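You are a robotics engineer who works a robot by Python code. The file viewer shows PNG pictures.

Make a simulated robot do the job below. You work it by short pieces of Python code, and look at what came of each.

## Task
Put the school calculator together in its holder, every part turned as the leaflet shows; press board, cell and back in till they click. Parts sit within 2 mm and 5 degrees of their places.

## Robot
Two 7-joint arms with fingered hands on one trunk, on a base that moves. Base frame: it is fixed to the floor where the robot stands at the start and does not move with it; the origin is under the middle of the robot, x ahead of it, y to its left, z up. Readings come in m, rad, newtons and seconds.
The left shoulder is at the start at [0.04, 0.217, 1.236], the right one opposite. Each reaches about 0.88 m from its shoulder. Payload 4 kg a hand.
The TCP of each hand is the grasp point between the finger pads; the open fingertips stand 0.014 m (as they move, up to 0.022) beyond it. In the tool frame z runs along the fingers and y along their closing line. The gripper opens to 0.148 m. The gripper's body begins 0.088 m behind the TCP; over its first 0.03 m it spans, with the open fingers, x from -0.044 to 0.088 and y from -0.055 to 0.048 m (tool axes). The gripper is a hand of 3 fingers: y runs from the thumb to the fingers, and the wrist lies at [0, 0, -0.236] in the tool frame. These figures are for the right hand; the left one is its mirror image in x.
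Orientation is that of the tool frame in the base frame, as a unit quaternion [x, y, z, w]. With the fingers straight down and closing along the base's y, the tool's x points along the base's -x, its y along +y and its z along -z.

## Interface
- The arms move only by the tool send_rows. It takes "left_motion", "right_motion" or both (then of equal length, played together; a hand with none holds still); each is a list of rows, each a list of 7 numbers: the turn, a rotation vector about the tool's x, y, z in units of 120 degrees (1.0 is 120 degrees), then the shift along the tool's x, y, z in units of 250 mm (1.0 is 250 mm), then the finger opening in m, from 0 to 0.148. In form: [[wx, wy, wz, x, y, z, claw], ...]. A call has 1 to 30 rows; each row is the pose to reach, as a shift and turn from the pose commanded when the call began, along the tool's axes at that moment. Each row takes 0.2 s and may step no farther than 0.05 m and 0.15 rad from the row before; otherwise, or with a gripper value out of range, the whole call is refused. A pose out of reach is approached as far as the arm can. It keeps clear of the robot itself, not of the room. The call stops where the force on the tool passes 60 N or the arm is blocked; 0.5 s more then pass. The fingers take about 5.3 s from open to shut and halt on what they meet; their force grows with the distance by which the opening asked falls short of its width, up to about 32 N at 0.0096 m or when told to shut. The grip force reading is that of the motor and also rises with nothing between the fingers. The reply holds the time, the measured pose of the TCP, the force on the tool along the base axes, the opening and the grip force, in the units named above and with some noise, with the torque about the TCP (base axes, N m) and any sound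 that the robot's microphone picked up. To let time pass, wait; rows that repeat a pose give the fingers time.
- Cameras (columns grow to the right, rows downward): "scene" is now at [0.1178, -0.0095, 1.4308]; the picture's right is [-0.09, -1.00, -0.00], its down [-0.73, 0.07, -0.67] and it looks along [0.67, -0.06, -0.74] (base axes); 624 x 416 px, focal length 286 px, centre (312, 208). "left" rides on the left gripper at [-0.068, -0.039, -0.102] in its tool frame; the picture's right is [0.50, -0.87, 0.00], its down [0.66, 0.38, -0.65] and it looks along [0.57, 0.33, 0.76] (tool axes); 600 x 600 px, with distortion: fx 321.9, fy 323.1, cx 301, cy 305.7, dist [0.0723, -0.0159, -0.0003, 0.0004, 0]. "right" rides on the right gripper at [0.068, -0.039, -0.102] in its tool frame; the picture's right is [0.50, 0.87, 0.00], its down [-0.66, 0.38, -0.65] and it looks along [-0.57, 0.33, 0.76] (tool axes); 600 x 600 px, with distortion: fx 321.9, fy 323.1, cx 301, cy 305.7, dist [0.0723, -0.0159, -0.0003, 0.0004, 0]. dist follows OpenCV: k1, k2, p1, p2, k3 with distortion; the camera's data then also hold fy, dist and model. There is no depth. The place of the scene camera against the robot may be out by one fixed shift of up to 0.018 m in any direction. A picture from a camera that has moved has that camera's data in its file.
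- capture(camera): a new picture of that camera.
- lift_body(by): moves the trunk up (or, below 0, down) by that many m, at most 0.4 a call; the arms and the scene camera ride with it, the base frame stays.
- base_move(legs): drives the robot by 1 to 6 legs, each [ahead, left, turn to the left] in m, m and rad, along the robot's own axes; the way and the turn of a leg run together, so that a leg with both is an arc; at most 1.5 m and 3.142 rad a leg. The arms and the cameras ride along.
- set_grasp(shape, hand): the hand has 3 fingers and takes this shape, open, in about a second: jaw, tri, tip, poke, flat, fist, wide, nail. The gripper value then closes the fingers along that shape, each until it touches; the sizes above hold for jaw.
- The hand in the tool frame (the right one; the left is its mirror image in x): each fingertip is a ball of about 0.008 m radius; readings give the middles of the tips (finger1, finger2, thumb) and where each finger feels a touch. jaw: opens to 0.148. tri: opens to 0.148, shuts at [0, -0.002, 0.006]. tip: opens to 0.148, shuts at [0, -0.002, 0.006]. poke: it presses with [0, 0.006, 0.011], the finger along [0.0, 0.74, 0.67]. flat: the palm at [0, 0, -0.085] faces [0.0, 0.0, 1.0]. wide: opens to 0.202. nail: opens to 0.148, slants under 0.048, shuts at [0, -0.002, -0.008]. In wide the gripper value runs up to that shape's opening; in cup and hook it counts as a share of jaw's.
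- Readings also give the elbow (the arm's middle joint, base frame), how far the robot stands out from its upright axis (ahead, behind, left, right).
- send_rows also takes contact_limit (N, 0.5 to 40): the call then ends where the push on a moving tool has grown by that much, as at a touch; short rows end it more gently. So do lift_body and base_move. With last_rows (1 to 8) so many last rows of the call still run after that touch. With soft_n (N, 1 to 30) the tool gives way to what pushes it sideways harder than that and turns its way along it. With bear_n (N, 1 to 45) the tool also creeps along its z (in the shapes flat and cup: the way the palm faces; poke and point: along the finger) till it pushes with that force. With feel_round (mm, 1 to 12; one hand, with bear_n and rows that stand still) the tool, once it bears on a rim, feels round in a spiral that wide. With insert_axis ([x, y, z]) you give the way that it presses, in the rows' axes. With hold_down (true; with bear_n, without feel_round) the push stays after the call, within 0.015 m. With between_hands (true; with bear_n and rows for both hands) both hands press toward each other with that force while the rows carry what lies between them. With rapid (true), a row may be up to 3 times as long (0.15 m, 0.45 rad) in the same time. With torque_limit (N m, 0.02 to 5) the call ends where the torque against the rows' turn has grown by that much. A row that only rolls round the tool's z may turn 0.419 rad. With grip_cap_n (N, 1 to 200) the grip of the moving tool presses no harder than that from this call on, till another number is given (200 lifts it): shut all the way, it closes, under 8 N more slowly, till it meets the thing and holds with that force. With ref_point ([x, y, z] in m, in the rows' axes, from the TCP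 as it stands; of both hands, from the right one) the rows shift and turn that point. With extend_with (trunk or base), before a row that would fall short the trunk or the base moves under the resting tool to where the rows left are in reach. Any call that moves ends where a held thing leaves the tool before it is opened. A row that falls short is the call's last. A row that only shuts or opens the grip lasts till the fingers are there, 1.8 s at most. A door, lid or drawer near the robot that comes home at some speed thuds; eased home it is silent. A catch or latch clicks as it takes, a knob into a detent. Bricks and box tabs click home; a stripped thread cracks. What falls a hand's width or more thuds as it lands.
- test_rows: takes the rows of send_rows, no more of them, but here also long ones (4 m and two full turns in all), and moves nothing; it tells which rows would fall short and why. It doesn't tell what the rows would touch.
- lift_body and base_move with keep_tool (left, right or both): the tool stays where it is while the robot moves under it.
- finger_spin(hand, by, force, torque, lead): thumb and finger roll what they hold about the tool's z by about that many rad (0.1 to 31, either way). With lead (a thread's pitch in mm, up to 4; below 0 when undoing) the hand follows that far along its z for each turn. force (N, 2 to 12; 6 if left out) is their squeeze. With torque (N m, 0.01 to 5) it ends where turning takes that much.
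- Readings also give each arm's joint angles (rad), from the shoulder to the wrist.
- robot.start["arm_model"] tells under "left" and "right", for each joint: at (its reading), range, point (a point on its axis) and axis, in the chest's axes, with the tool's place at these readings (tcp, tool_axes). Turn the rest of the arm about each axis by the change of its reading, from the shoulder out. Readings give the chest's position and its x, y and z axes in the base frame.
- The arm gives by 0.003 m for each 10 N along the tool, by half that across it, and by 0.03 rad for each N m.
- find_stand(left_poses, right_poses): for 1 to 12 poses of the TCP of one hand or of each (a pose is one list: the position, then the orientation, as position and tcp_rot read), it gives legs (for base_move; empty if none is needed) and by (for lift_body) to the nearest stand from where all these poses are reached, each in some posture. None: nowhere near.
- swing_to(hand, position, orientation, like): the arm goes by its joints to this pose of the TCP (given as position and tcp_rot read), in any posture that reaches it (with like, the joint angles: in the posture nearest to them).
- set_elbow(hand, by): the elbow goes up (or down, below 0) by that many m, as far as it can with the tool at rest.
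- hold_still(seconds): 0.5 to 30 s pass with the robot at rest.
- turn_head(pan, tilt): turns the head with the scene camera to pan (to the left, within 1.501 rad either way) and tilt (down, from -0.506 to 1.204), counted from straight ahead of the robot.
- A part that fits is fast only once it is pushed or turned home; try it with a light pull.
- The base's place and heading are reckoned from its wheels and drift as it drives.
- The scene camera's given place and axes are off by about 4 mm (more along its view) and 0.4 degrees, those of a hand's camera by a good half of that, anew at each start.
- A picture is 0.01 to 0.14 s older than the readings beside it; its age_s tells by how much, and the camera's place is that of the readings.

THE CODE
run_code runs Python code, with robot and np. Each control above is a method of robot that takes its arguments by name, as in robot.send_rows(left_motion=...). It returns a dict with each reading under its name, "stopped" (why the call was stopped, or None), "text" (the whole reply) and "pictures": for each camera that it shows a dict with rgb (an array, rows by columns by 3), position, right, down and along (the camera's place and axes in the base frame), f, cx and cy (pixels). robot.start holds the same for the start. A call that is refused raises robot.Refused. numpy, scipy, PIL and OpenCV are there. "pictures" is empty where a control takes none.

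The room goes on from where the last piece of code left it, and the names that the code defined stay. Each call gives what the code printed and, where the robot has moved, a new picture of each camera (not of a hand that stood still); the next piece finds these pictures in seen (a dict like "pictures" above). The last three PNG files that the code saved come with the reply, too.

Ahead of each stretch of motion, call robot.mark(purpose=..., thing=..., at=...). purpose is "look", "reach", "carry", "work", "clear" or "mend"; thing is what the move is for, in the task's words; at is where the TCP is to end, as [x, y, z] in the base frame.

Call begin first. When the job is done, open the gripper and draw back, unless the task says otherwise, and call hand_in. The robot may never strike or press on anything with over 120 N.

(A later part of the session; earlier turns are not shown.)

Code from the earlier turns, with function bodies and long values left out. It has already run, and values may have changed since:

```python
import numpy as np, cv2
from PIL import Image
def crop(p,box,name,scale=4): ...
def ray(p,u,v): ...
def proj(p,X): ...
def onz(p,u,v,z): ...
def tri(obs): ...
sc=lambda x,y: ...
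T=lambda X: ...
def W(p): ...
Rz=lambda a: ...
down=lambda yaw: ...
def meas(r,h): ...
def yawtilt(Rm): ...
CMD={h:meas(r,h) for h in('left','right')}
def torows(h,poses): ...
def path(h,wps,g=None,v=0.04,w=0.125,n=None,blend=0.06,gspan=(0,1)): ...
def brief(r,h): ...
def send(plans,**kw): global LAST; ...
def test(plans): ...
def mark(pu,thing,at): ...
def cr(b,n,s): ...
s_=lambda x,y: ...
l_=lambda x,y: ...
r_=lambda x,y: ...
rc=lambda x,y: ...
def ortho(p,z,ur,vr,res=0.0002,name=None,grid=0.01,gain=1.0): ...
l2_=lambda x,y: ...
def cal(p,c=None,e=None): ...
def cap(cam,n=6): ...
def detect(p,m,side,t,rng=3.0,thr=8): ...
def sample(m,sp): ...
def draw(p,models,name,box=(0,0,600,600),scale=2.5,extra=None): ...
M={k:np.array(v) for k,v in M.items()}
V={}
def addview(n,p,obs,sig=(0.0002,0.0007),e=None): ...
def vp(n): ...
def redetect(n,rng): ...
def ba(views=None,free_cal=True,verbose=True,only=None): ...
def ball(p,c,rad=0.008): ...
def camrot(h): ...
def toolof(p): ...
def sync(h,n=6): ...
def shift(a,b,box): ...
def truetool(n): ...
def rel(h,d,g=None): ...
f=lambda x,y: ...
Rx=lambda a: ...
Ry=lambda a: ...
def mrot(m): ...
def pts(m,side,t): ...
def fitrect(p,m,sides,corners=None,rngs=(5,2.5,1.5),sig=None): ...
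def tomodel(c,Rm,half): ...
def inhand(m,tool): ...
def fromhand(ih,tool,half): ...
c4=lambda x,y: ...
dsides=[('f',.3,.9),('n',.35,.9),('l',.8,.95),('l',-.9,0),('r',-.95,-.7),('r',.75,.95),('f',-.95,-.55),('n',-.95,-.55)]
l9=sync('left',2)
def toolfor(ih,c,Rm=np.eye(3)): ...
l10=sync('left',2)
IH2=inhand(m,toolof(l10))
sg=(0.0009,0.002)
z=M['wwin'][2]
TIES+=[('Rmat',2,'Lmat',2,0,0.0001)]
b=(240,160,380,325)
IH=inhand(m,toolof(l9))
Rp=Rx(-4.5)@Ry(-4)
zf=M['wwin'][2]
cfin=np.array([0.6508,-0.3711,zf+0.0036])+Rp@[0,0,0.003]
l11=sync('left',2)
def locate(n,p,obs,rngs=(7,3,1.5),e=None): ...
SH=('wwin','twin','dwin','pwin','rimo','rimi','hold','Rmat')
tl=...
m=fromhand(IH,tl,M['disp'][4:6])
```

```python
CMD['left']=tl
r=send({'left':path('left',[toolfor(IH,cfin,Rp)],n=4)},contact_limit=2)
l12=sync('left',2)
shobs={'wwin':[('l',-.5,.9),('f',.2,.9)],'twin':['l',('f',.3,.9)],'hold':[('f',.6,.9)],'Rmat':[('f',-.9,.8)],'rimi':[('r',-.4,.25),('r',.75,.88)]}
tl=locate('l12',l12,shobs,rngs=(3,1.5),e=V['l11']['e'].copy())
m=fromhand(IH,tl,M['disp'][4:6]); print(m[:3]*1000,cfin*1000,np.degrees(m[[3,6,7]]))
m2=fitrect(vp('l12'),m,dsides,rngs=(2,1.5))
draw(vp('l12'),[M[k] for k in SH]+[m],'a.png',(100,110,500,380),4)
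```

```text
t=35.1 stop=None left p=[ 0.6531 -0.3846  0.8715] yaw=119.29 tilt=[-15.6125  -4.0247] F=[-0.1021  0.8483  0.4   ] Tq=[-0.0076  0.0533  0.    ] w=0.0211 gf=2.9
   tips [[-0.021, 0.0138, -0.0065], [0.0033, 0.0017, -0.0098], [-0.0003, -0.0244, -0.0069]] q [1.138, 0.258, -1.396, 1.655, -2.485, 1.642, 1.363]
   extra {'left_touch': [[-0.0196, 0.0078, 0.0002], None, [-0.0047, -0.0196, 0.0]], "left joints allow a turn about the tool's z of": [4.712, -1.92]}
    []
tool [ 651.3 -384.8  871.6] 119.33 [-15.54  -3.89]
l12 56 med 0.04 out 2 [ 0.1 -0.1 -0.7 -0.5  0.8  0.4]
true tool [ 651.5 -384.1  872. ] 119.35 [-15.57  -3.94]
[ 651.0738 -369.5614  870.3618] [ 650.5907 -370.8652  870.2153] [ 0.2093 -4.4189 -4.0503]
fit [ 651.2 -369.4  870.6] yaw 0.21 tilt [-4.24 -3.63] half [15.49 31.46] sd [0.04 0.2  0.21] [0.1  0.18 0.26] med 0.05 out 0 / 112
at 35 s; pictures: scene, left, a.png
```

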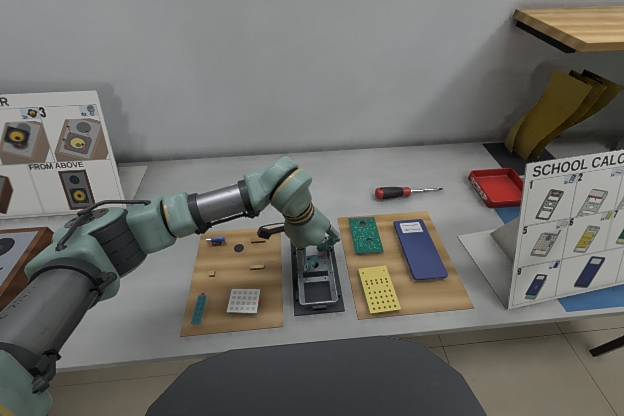

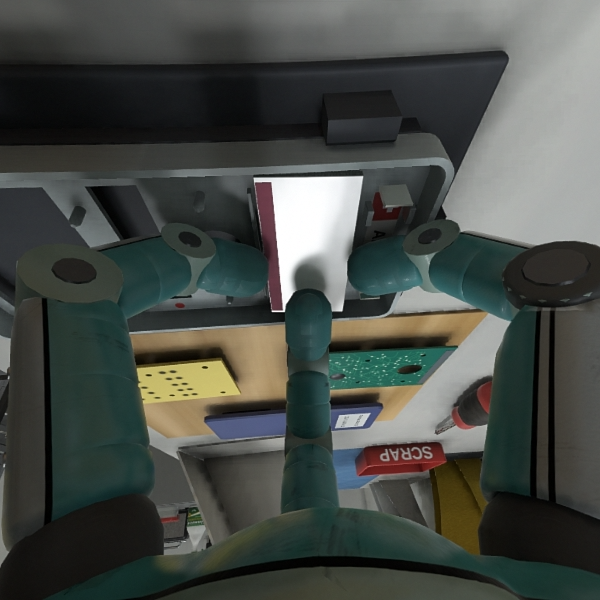

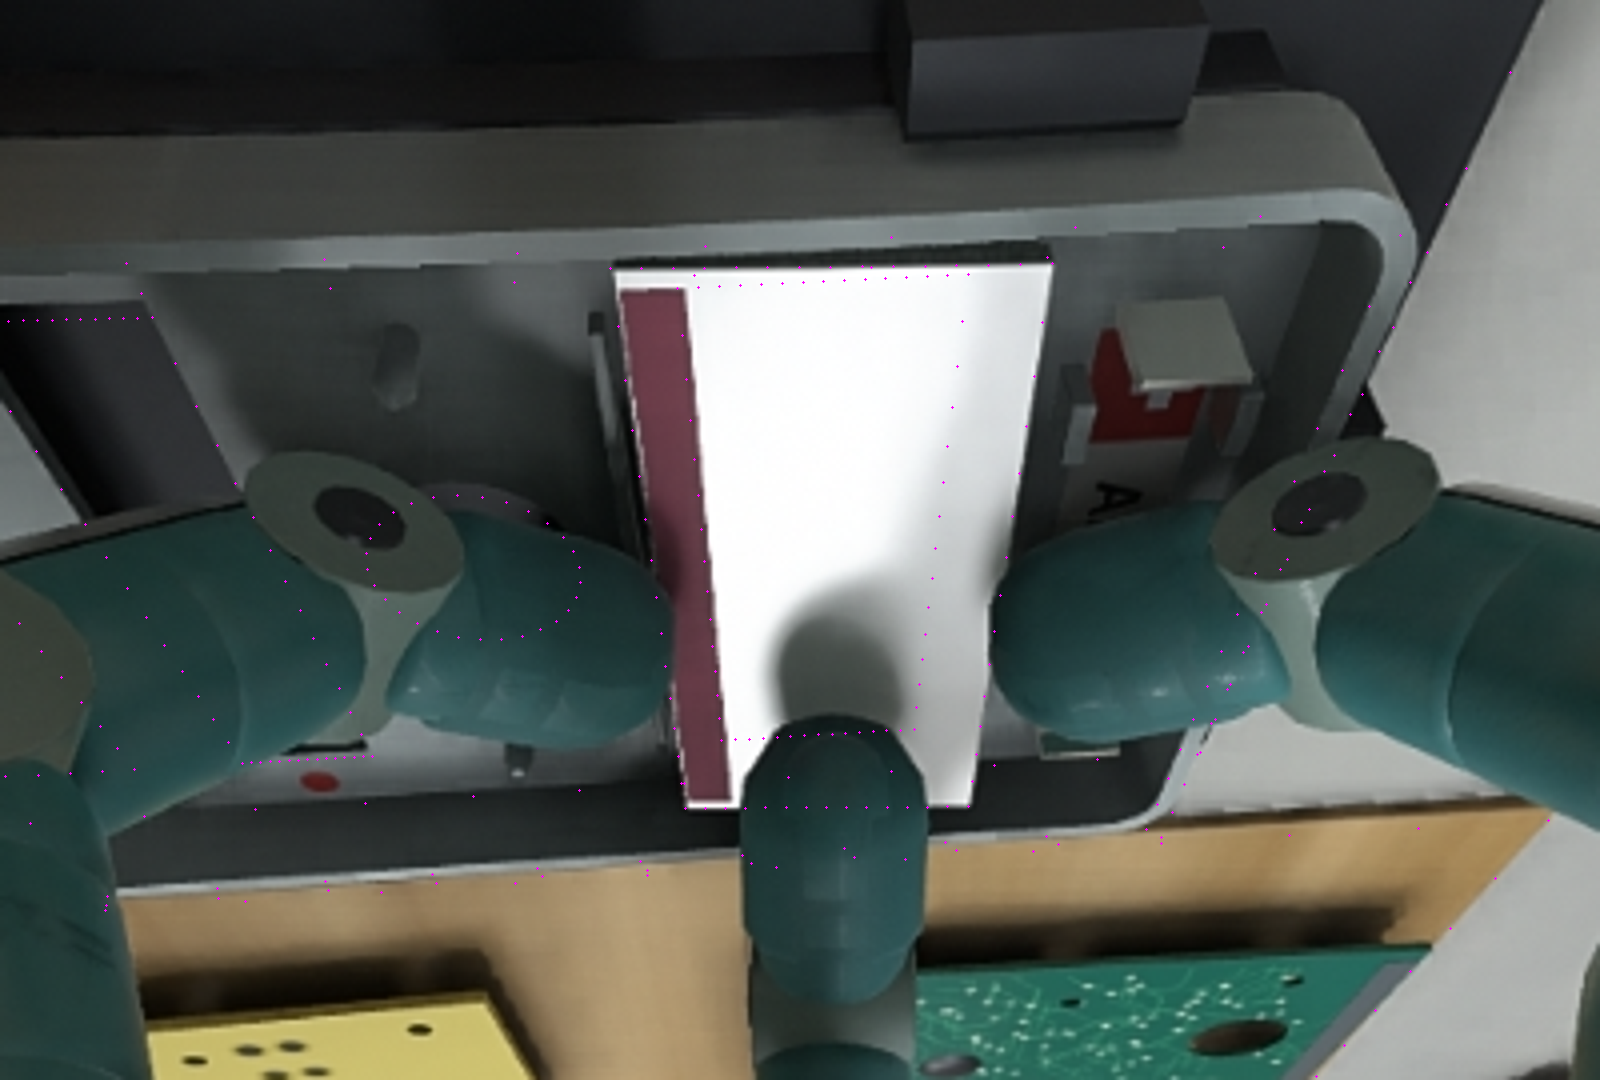

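```python
def locate(n,p,obs,rngs=(9,6,3,1.5),e=None):
    addview(n,p,obs,sig=(0.0015,0.002),e=e)
    for rng in rngs: redetect(n,rng); ba([n],free_cal=False,verbose=rng==rngs[-1],only=[])
    print('   ',[(k,s,len(d)) for k,s,d in V[n]['det']])
    return truetool(n)
l12=sync('left',2)
tl=locate('l12',l12,shobs)
m=fromhand(IH,tl,M['disp'][4:6]); print(m[:3]*1000,cfin*1000,np.degrees(m[[3,6,7]]))
draw(vp('l12'),[M[k] for k in SH]+[m],'a.png',(0,110,500,380),3.3)
```

```text
tool [ 651.3 -384.8  871.6] 119.33 [-15.54  -3.89]
l12 100 med 0.09 out 1 [ 0.2  0.6  0.4 -2.1 -0.3  1.1]
    [('wwin', 'l', 3), ('wwin', 'f', 13), ('twin', 'l', 14), ('twin', 'f', 14), ('hold', 'f', 14), ('Rmat', 'f', 14), ('rimi', 'r', 14), ('rimi', 'r', 14)]
true tool [ 651.4 -385.6  872.1] 119.27 [-15.66  -3.92]
[ 651.0483 -371.0151  870.3982] [ 650.5907 -370.8652  870.2153] [ 0.1314 -4.5073 -4.0405]
at 35 s; pictures: a.png
```

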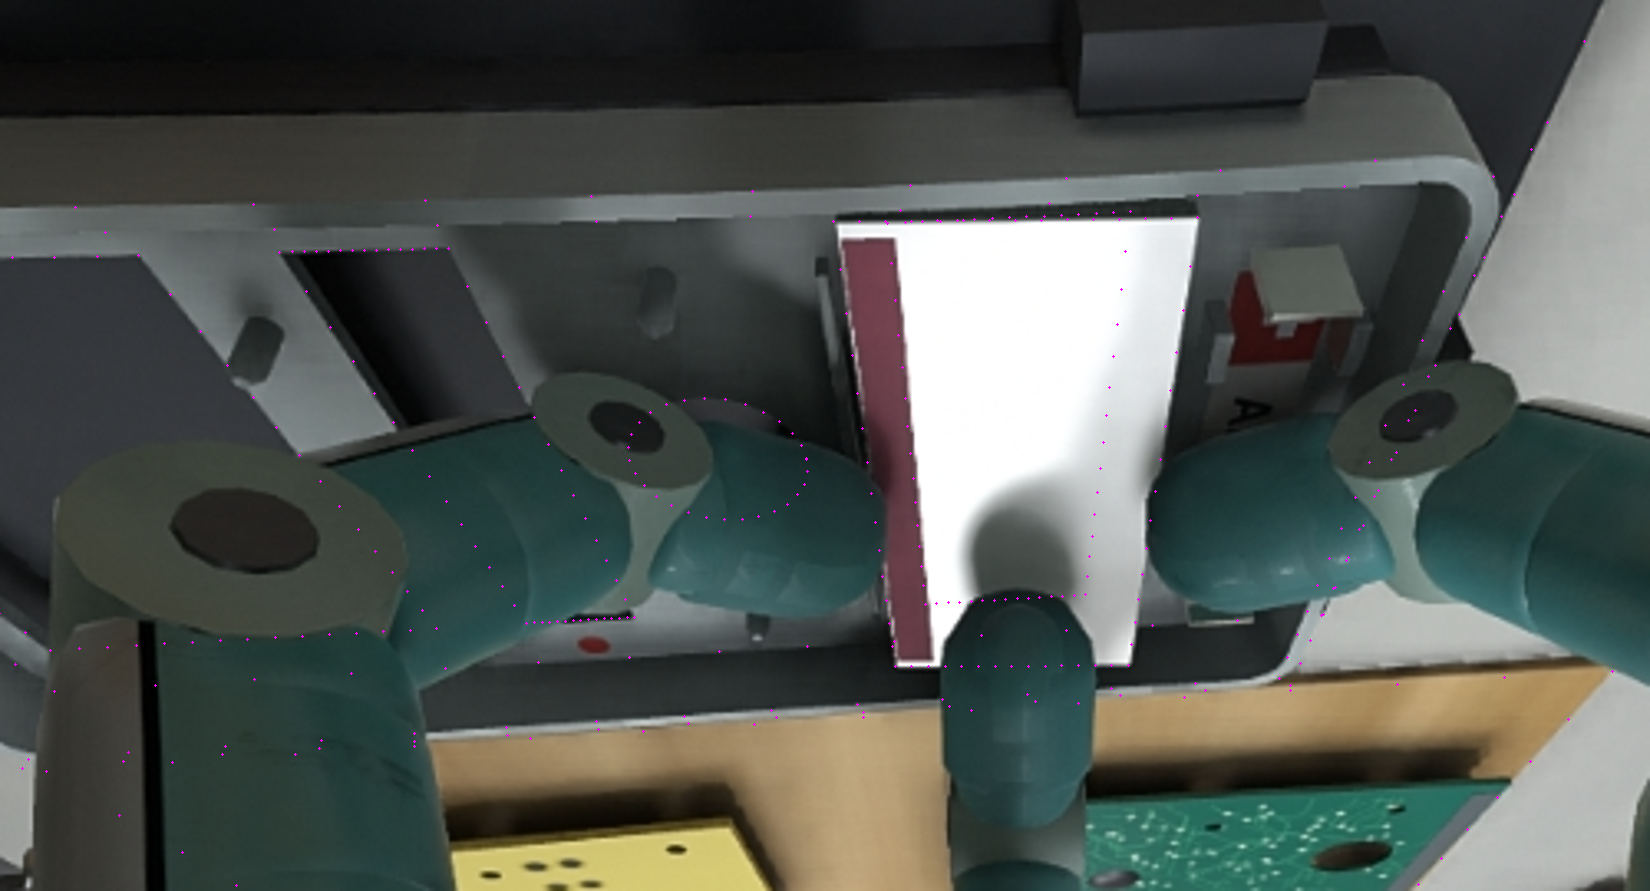

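```python
CMD['left']=tl
r=send({'left':[rel('left',[-0.0003,0.0001,-0.0005]),rel('left',[-0.0003,0.0001,-0.0005],0.040)]})
l13=cap('left',2); crop(l13,(100,110,500,380),'a.png',4)
```

```text
t=36.4 stop=None left p=[ 0.6527 -0.3846  0.872 ] yaw=119.29 tilt=[-15.5218  -4.0945] F=[-1.8859 -0.9814  3.6   ] Tq=[ 0.0635 -0.0772  0.04  ] w=0.0467 gf=0.1
   tips [[-0.0273, 0.0154, -0.0068], [0.0225, 0.0135, -0.0079], [0.0004, -0.0312, -0.0087]] q [1.138, 0.26, -1.396, 1.658, -2.487, 1.644, 1.365]
   extra {'left_touch': [None, None, [-0.0001, -0.0436, -0.0044]], "left joints allow a turn about the tool's z of": [4.712, -1.92]}
    []
at 37 s; pictures: scene, left, a.png
```

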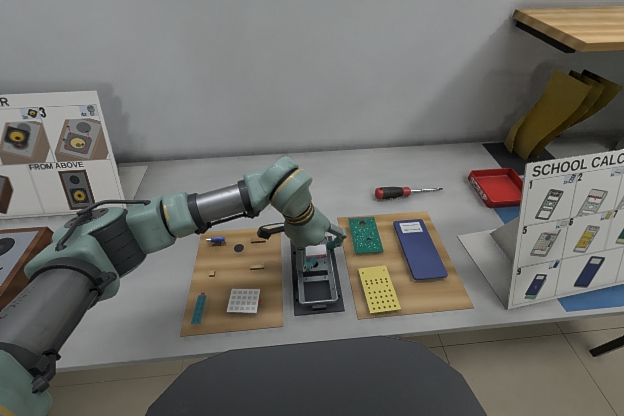

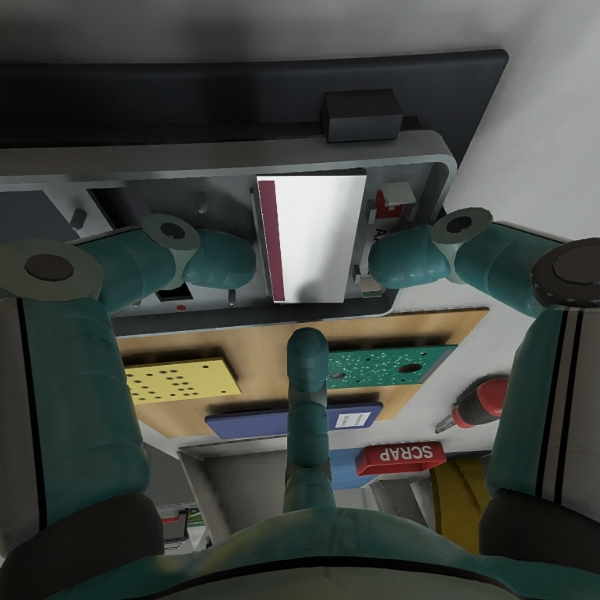

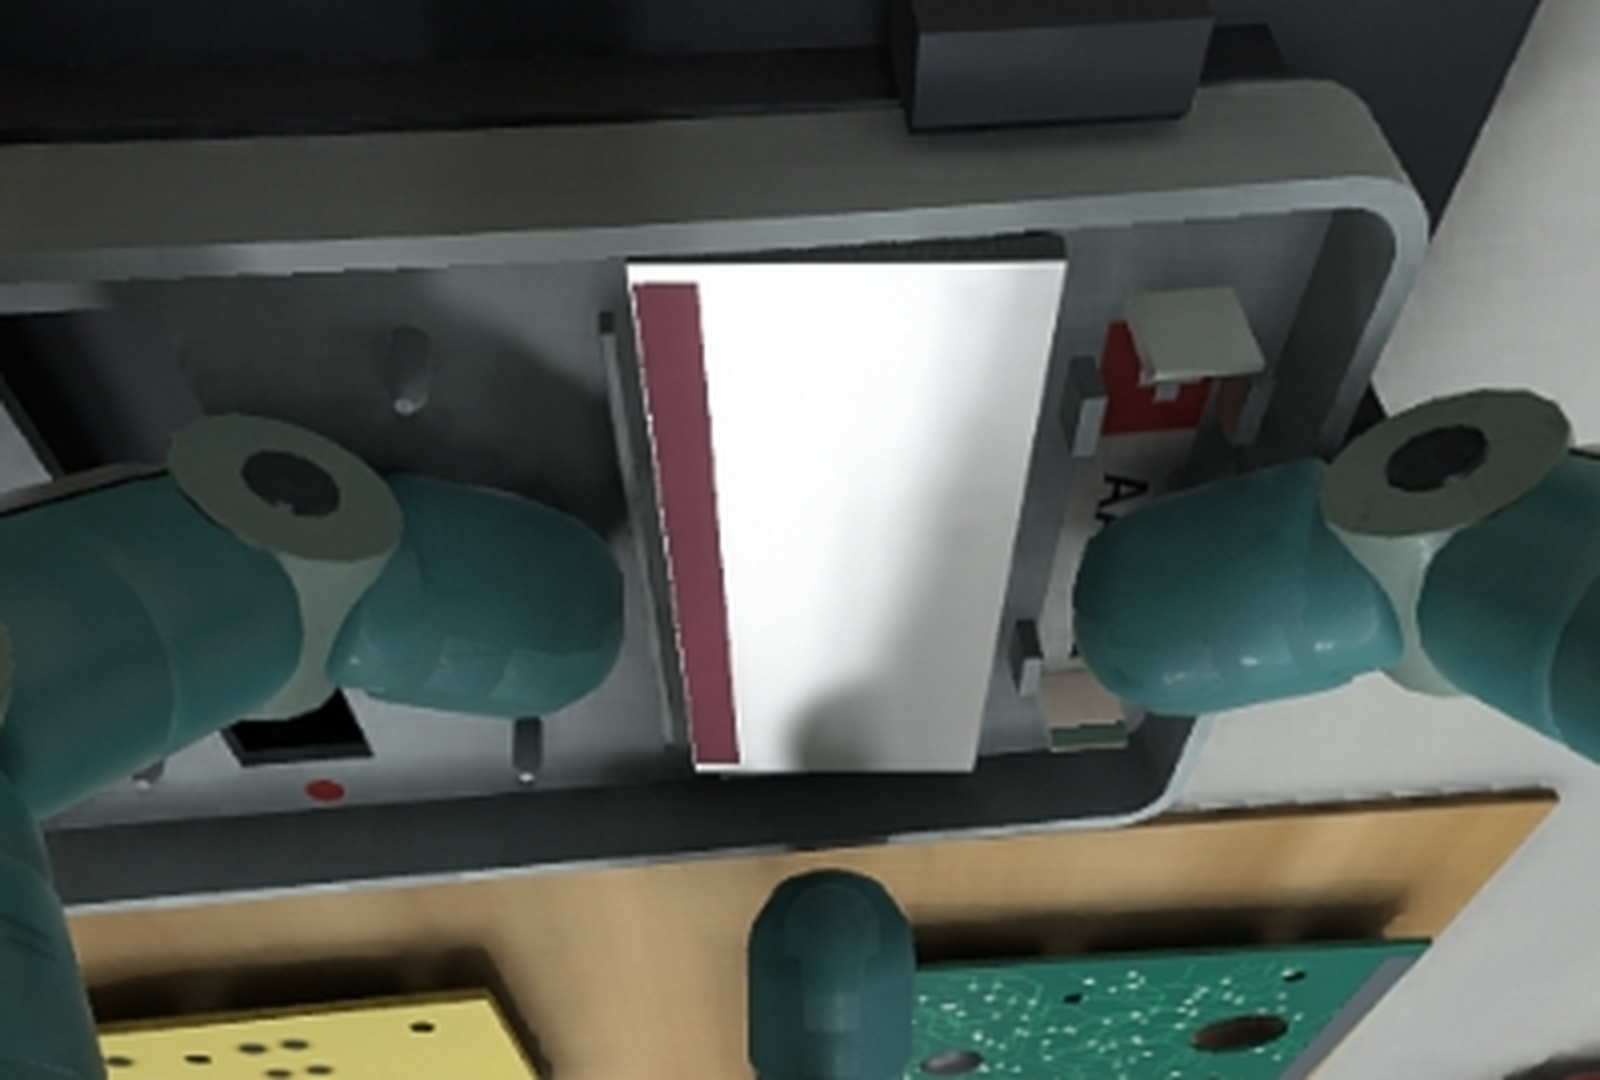

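```python
def sync(h,n=2):
    p=cap(h,n); t=toolof(p); y,tt=yawtilt(t[1]); y2,t2=yawtilt(CMD[h][1]); print('read',np.round(t[0]*1000,1),round(y,2),np.round(tt,2),' cmd',np.round(CMD[h][0]*1000,1),round(y2,2),np.round(t2,2)); return p
l13=sync('left')
o=dict(shobs); o['red2']=['c']; o['twin']=[('l',-.9,.3),('f',-.95,-.65)]; o['wwin']=[('f',.2,.6)]
tl=locate('l13',l13,o)
c4=lambda x,y:np.array([100+x/4-.5,110+y/4-.5])
m=fitrect(vp('l13'),m,['f','l','r'],dict(fl=c4(1066,261),nl=c4(626,264),nr=c4(694,771),fr=c4(974,771)),rngs=(2,1.5),sig=[.02,.02,.02,.3,3e-5,3e-5,.3,.3]) if 0 else fitrect(vp('l13'),m,['f','l','r','n'],dict(fl=c4(1066,261),nl=c4(626,264),nr=c4(694,771),fr=c4(974,771)),rngs=(2,1.5))
draw(vp('l13'),[M[k] for k in SH]+[m],'a.png',(100,110,500,380),4)
```

```text
read [ 650.6 -385.2  872.3] 119.35 [-15.53  -4.21]  cmd [ 651.1 -385.5  871.6] 119.27 [-15.66  -3.92]
l13 100 med 0.2 out 7 [ 0.2 -0.3  0.1  0.5  1.5  4.7]
    [('wwin', 'f', 7), ('twin', 'l', 14), ('twin', 'f', 14), ('hold', 'f', 14), ('Rmat', 'f', 14), ('rimi', 'r', 14), ('rimi', 'r', 3), ('red2', 'c', 20)]
true tool [ 651.1 -385.2  872. ] 119.24 [-15.5   -4.46]
fit [ 651.8 -370.3  868.2] yaw 0.09 tilt [-0.02 -4.7 ] half [15.49 31.46] sd [0.06 0.27 0.28] [0.17 0.23 0.49] med 0.06 out 0 / 56
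at 37 s; pictures: a.png
```

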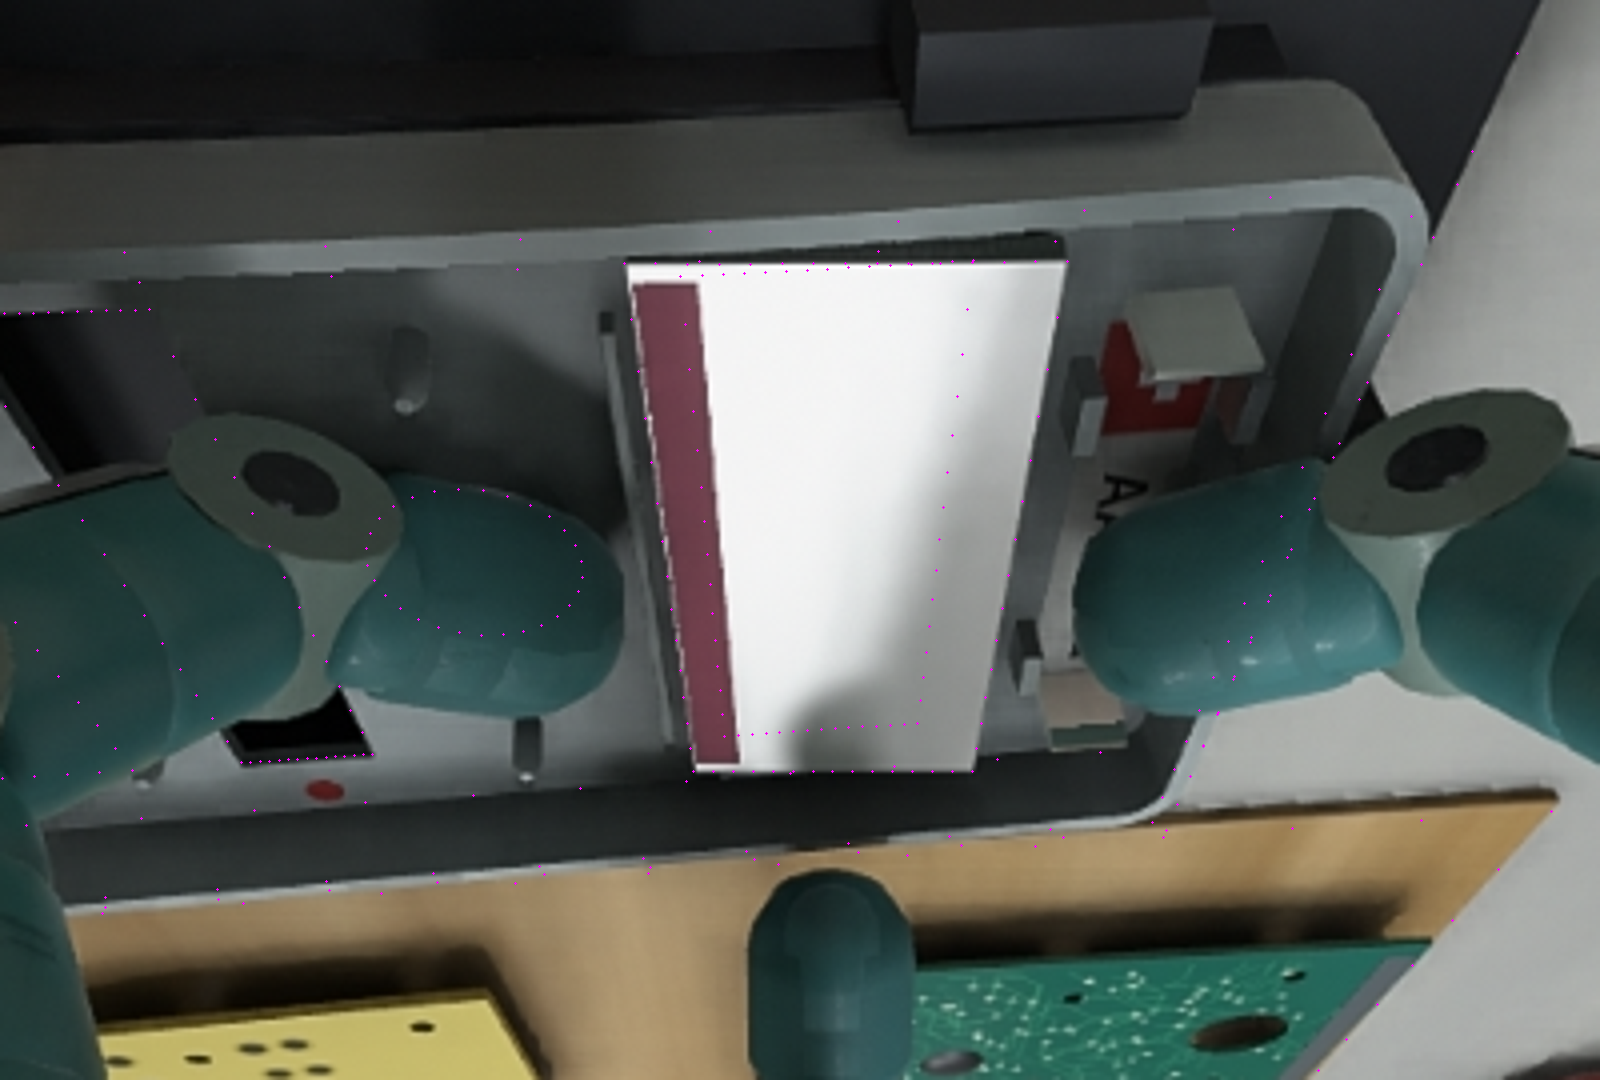

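```python
nc=tl[0]+tl[1]@np.array([-0.0047,-0.0266,-0.0005]); print(nc*1000, pts(m,'f',np.array([0.]))*1000)
gap=nc[0]-pts(m,'f',np.array([0.]))[0,0]; print(gap)
d=gap+0.0015
mark('mend','display',CMD['left'][0]+[-d,0,0])
r=send({'left':[rel('left',[-d*s,-0.002*s,0.0002*s]) for s in(0.4,0.7,0.87,1)]},contact_limit=4)
l14=sync('left'); crop(l14,(100,110,500,380),'a.png',4)
```

```text
[ 672.0695 -368.3244  869.5074] [[ 667.2065 -370.2967  869.4654]]
0.004862939625771778
t=37.6 stop=None left p=[ 0.6462 -0.3869  0.8729] yaw=119.39 tilt=[-15.4334  -4.1802] F=[-0.147   0.2417  1.9   ] Tq=[ 0.0635 -0.0772  0.04  ] w=0.0445 gf=0.0
   tips [[-0.0249, 0.0141, -0.0081], [0.0241, 0.0135, -0.0081], [-0.0009, -0.0308, -0.0069]] q [1.134, 0.258, -1.401, 1.679, -2.499, 1.649, 1.384]
   extra {'left_touch': [None, None, [-0.0014, -0.0501, -0.0061]], "left joints allow a turn about the tool's z of": [4.887, -1.92]}
    []
read [ 645.7 -387.1  871.3] 119.33 [-15.51  -4.1 ]  cmd [ 644.8 -387.5  871.8] 119.27 [-15.66  -3.92]
at 38 s; pictures: scene, left, a.png
```

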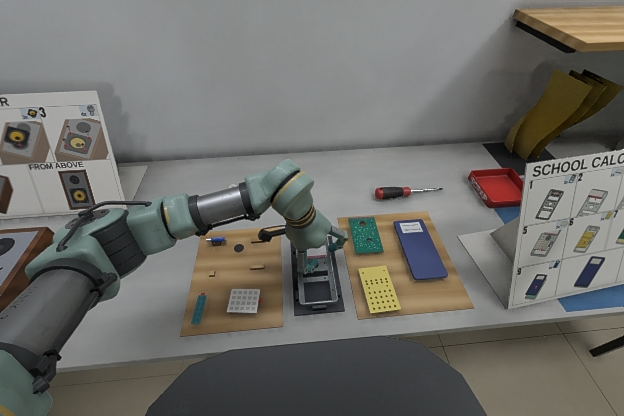

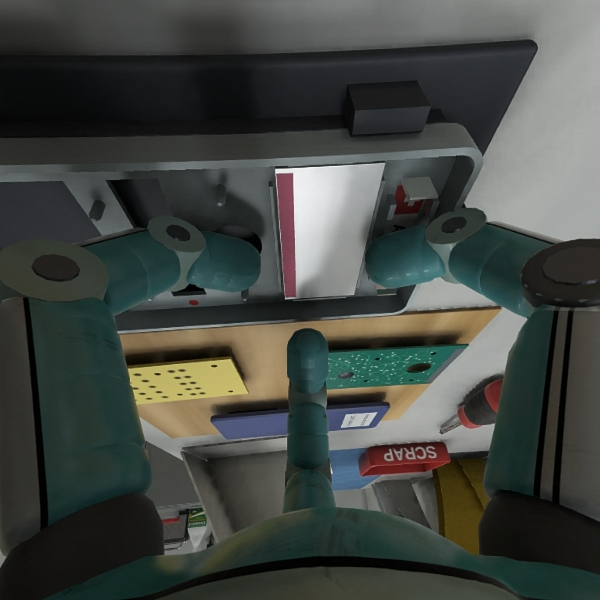

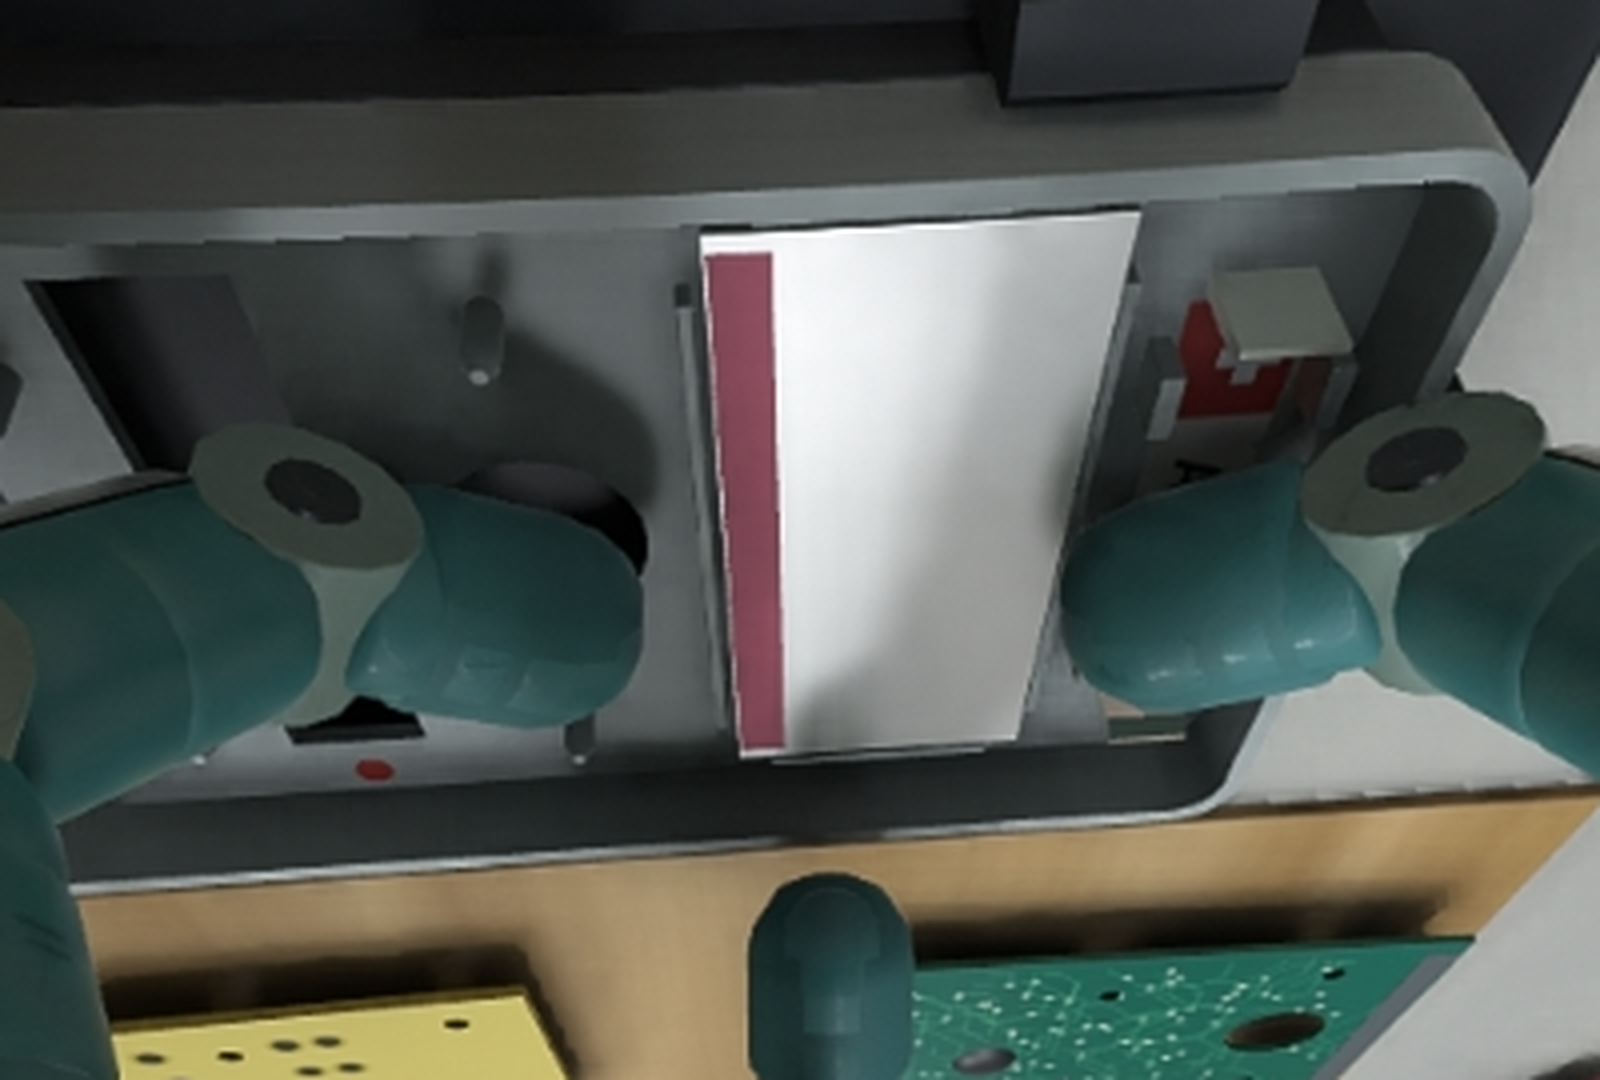

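```python
o['twin']=[('l',-.9,.3),('f',-.95,-.65)]; o['wwin']=[('f',.2,.9)]
tl=locate('l14',l14,o)
m=fitrect(vp('l14'),m,[('f',.2,.9),('f',-.95,-.6),'l','r','n'],dict(fl=c4(1142,211),nl=c4(699,236),nr=c4(740,757),fr=c4(1018,738)),rngs=(2,1.5))
if abs(m[2]-zf-0.003)<0.0008:
    mark('clear','display',CMD['left'][0]+[0,0,0.03])
    pp=path('left',[(CMD['left'][0]+[0,0.004,0.032],CMD['left'][1]),([*M['pad'][:2]+[-0.003,-0.015],0.893],down(91)),([*M['pad'][:2],0.864],down(90))],v=0.028,blend=0.05,g=0.034,gspan=(.25,.8))
    mark('reach','round pad',[*M['pad'][:2],0.853])
    r=send({'left':pp})
    l15=sync('left'); draw(cal(l15),[M[k] for k in('white','pad','Lmat','teal')],'a.png',(0,0,600,450),2.7)
```

```text
l14 107 med 0.09 out 1 [-0.7  1.  -0.2  0.3  0.2  1. ]
    [('wwin', 'f', 13), ('twin', 'l', 12), ('twin', 'f', 6), ('hold', 'f', 14), ('Rmat', 'f', 14), ('rimi', 'r', 14), ('rimi', 'r', 14), ('red2', 'c', 20)]
true tool [ 645.  -387.4  872.2] 119.3 [-15.49  -4.14]
fit [ 650.9 -370.9  866.8] yaw -0.12 tilt [0.15 0.38] half [15.49 31.46] sd [0.07 0.26 0.28] [0.13 0.22 0.49] med 0.11 out 0 / 70
t=40.4 stop=None left p=[ 0.6868 -0.1963  0.865 ] yaw=89.95 tilt=[ 0.2317 -0.1095] F=[0.4596 0.1968 0.1   ] Tq=[-0.0071 -0.0291  0.02  ] w=0.0345 gf=0.1
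   tips [[-0.0215, 0.0117, -0.0081], [0.0227, 0.0132, -0.0084], [-0.0001, -0.0245, -0.0073]] q [1.335, 0.524, -1.634, 1.609, -2.3, 1.679, 0.606]
   extra {"left joints allow a turn about the tool's z of": [3.84, -2.793]}
    []
read [ 686.8 -196.9  863.7] 90.02 [ 0.31 -0.18]  cmd [ 685.8 -195.7  864. ] 90.0 [0. 0.]
at 40 s; pictures: scene, left, a.png
```

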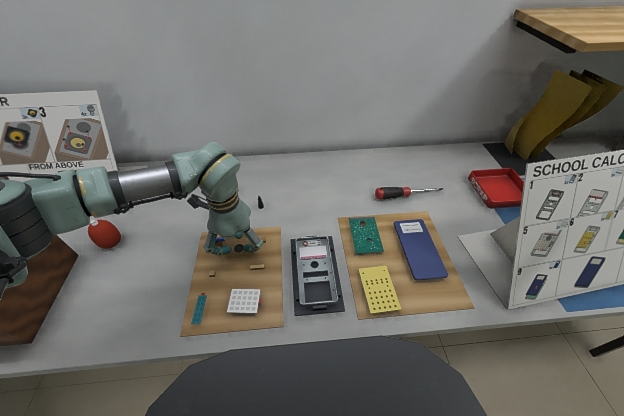

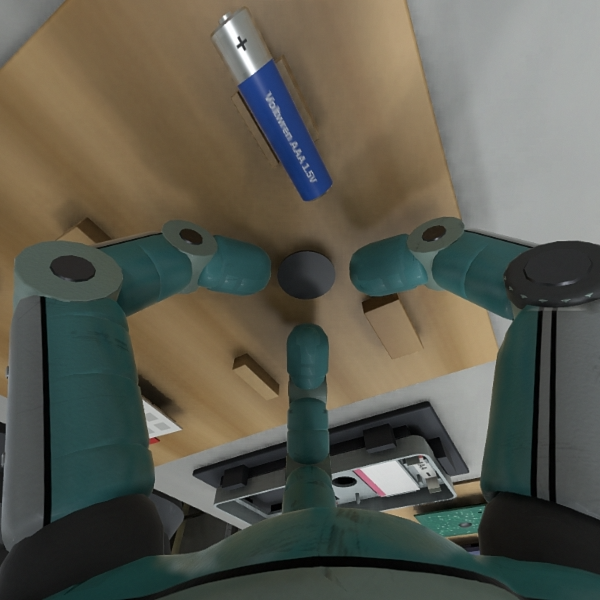

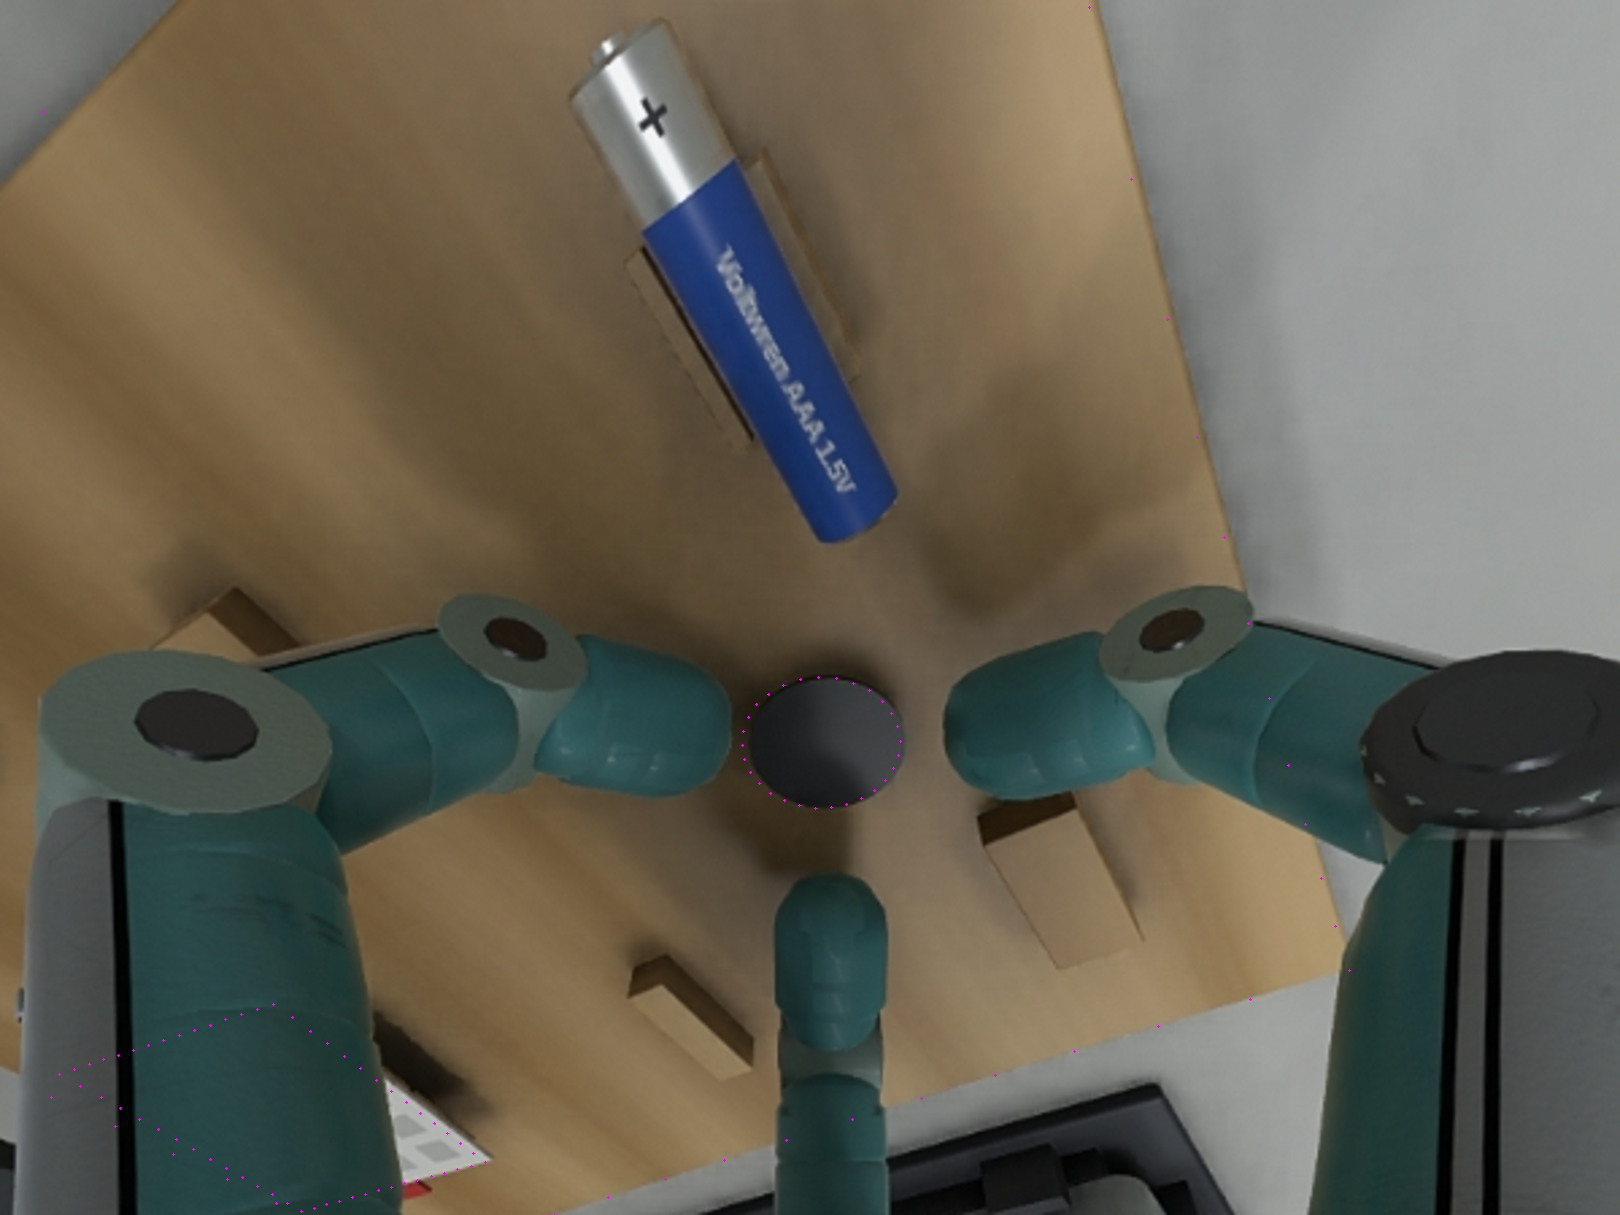

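```python
M['dispS']=np.r_[m[:6]]; 
for i in(4,5): TIES.append(('dispS',i,'disp',i,0,0.00005))
tl=locate('l15',l15,{'Lmat':[('l',.6,.8),('f',.1,.7),('f',-.95,-.6),('r',.3,.95),('r',-.7,0)],'pad':[('c',2.6,5.8)]},rngs=(6,3,1.5))
CMD['left']=tl
r=send({'left':[(np.array([*M['pad'][:2],z]),down(90),0.034) for z in (0.859,0.856,0.8545,0.8535,0.8525,0.8515,0.8505,0.8495)]},contact_limit=2)
if r['stopped']:
    r=send({'left':[rel('left',[0,0,0],0.0)]*2},grip_cap_n=4,bear_n=2.5)
l16=sync('left',2); crop(l16,(120,130,500,430),'a.png',4)
```

```text
l15 68 med 0.07 out 0 [-0.9 -0.  -0.9 -0.5 -0.6  1. ]
    [('Lmat', 'f', 8), ('Lmat', 'f', 13), ('Lmat', 'r', 14), ('Lmat', 'r', 13), ('pad', 'c', 20)]
true tool [ 686.3 -195.9  864.4] 89.95 [ 0.27 -0.18]
t=42.6 stop=stopped in row 8 (left hand): the force on the tool changed by as much as was asked; the commanded pose now lies on the row's line, as far along as the tool got left p=[ 0.6865 -0.196   0.8532] yaw=89.95 tilt=[0. 0.] F=[-0.654  -0.1494  0.3   ] Tq=[-0.0244  0.0265 -0.02  ] w=0.0352 gf=0.0
   tips [[-0.022, 0.0129, -0.0075], [0.0223, 0.0124, -0.0081], [-0.0001, -0.0245, -0.0073]] q [1.309, 0.522, -1.634, 1.593, -2.304, 1.655, 0.606]
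   extra {"left joints allow a turn about the tool's z of": [3.84, -2.793], 'stopped in row 8 (left hand)': "the force on the tool changed by as much as was asked; the commanded pose now lies on the row's line, as far along as the tool got"}
    []
t=44.3 stop=None left p=[ 0.6861 -0.1958  0.8537] yaw=90.11 tilt=[-0.09   -0.0709] F=[-0.2417 -0.147   3.5   ] Tq=[ 0.0145  0.0171 -0.03  ] w=0.0202 gf=4.0
   tips [[-0.0135, 0.0079, -0.0103], [0.0133, 0.0073, -0.0099], [0.0002, -0.0178, -0.0106]] q [1.311, 0.524, -1.632, 1.595, -2.304, 1.655, 0.606]
   extra {'left_mean force': [-0.09, -0.14, 2.67], 'left_touch': [[-0.0096, 0.005, -0.0039], [0.0088, 0.0059, -0.0042], [0.0004, -0.0134, -0.0026]], 'right_mean force': [-0.04, 0.26, -0.23], "left joints allow a turn about the tool's z of": [3.84, -2.793]}
    []
read [ 685.6 -195.6  853.2] 90.0 [-0.18 -0.03]  cmd [ 686.1 -195.8  853.7] 90.0 [0. 0.]
at 44 s; pictures: scene, left, a.png
```

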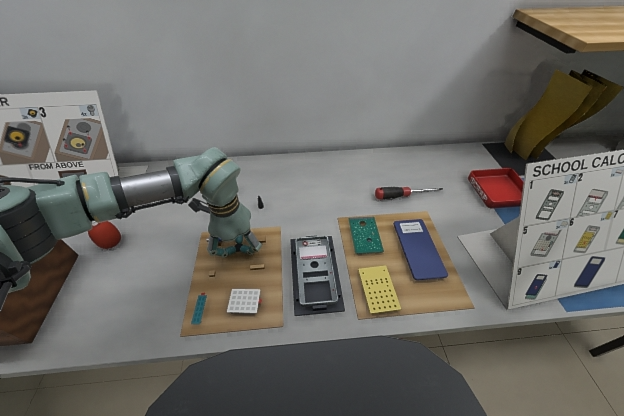

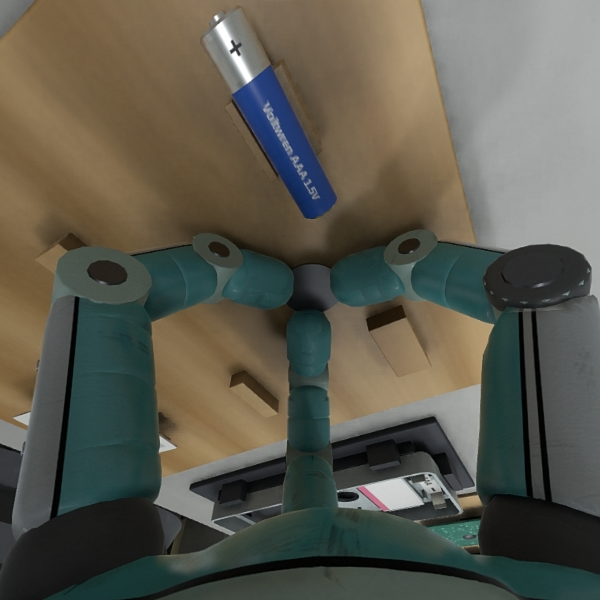

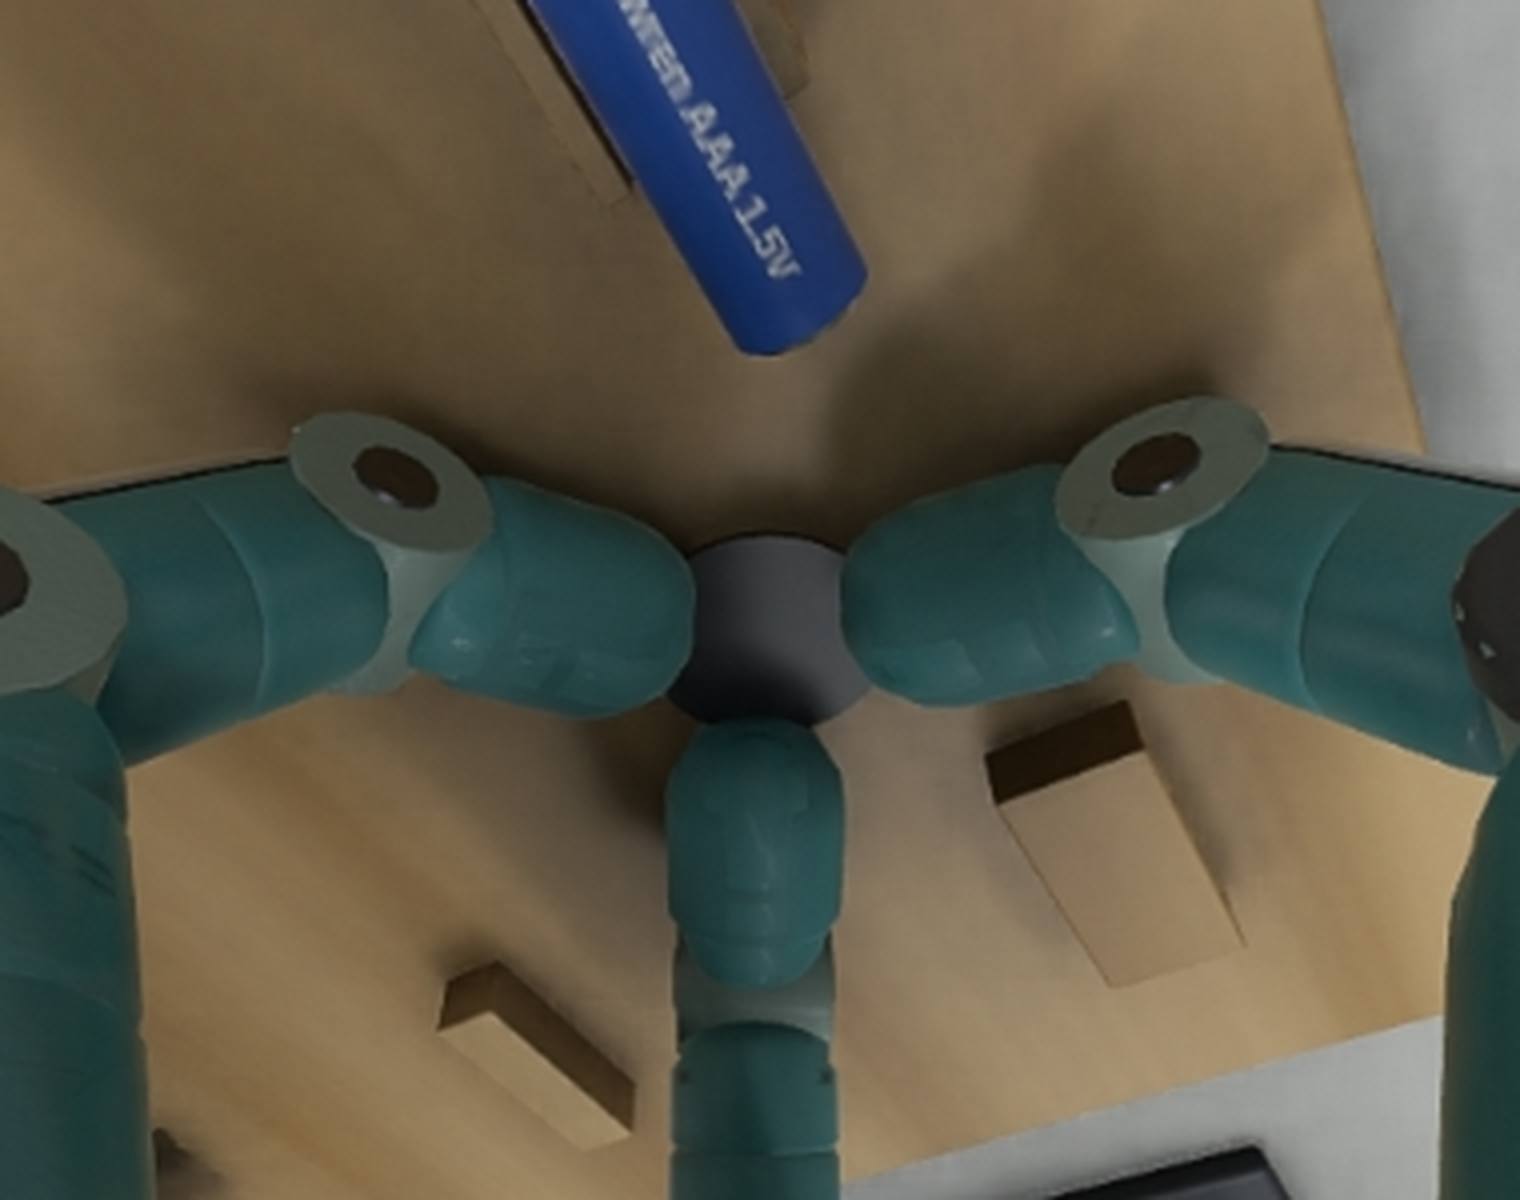

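```python
mark('carry','round pad',[0.619,-0.371,0.867])
CMD['left']=(np.array([*M['pad'][:2],0.8535]),down(90))
r=send({'left':[rel('left',[0,0,z]) for z in (0.002,0.005)]})
l17=sync('left',2); crop(l17,(200,200,420,380),'a.png',7)
```

```text
t=45.3 stop=None left p=[ 0.6857 -0.1957  0.8567] yaw=90.11 tilt=[-0.09   -0.0709] F=[-0.2678  0.1682  1.1   ] Tq=[0.0024 0.0097 0.02  ] w=0.0186 gf=4.0
   tips [[-0.0144, 0.0077, -0.0093], [0.0132, 0.0073, -0.0092], [0.0005, -0.018, -0.0087]] q [1.316, 0.525, -1.632, 1.599, -2.302, 1.66, 0.606]
   extra {'left_touch': [[-0.011, 0.002, -0.0024], [0.01, 0.0032, -0.0034], [-0.0007, -0.0147, -0.0018]], "left joints allow a turn about the tool's z of": [3.84, -2.793]}
    []
read [ 685.8 -196.7  856.4] 89.91 [-0.18 -0.17]  cmd [ 685.8 -195.7  858.5] 90.0 [0. 0.]
at 45 s; pictures: scene, a.png
```

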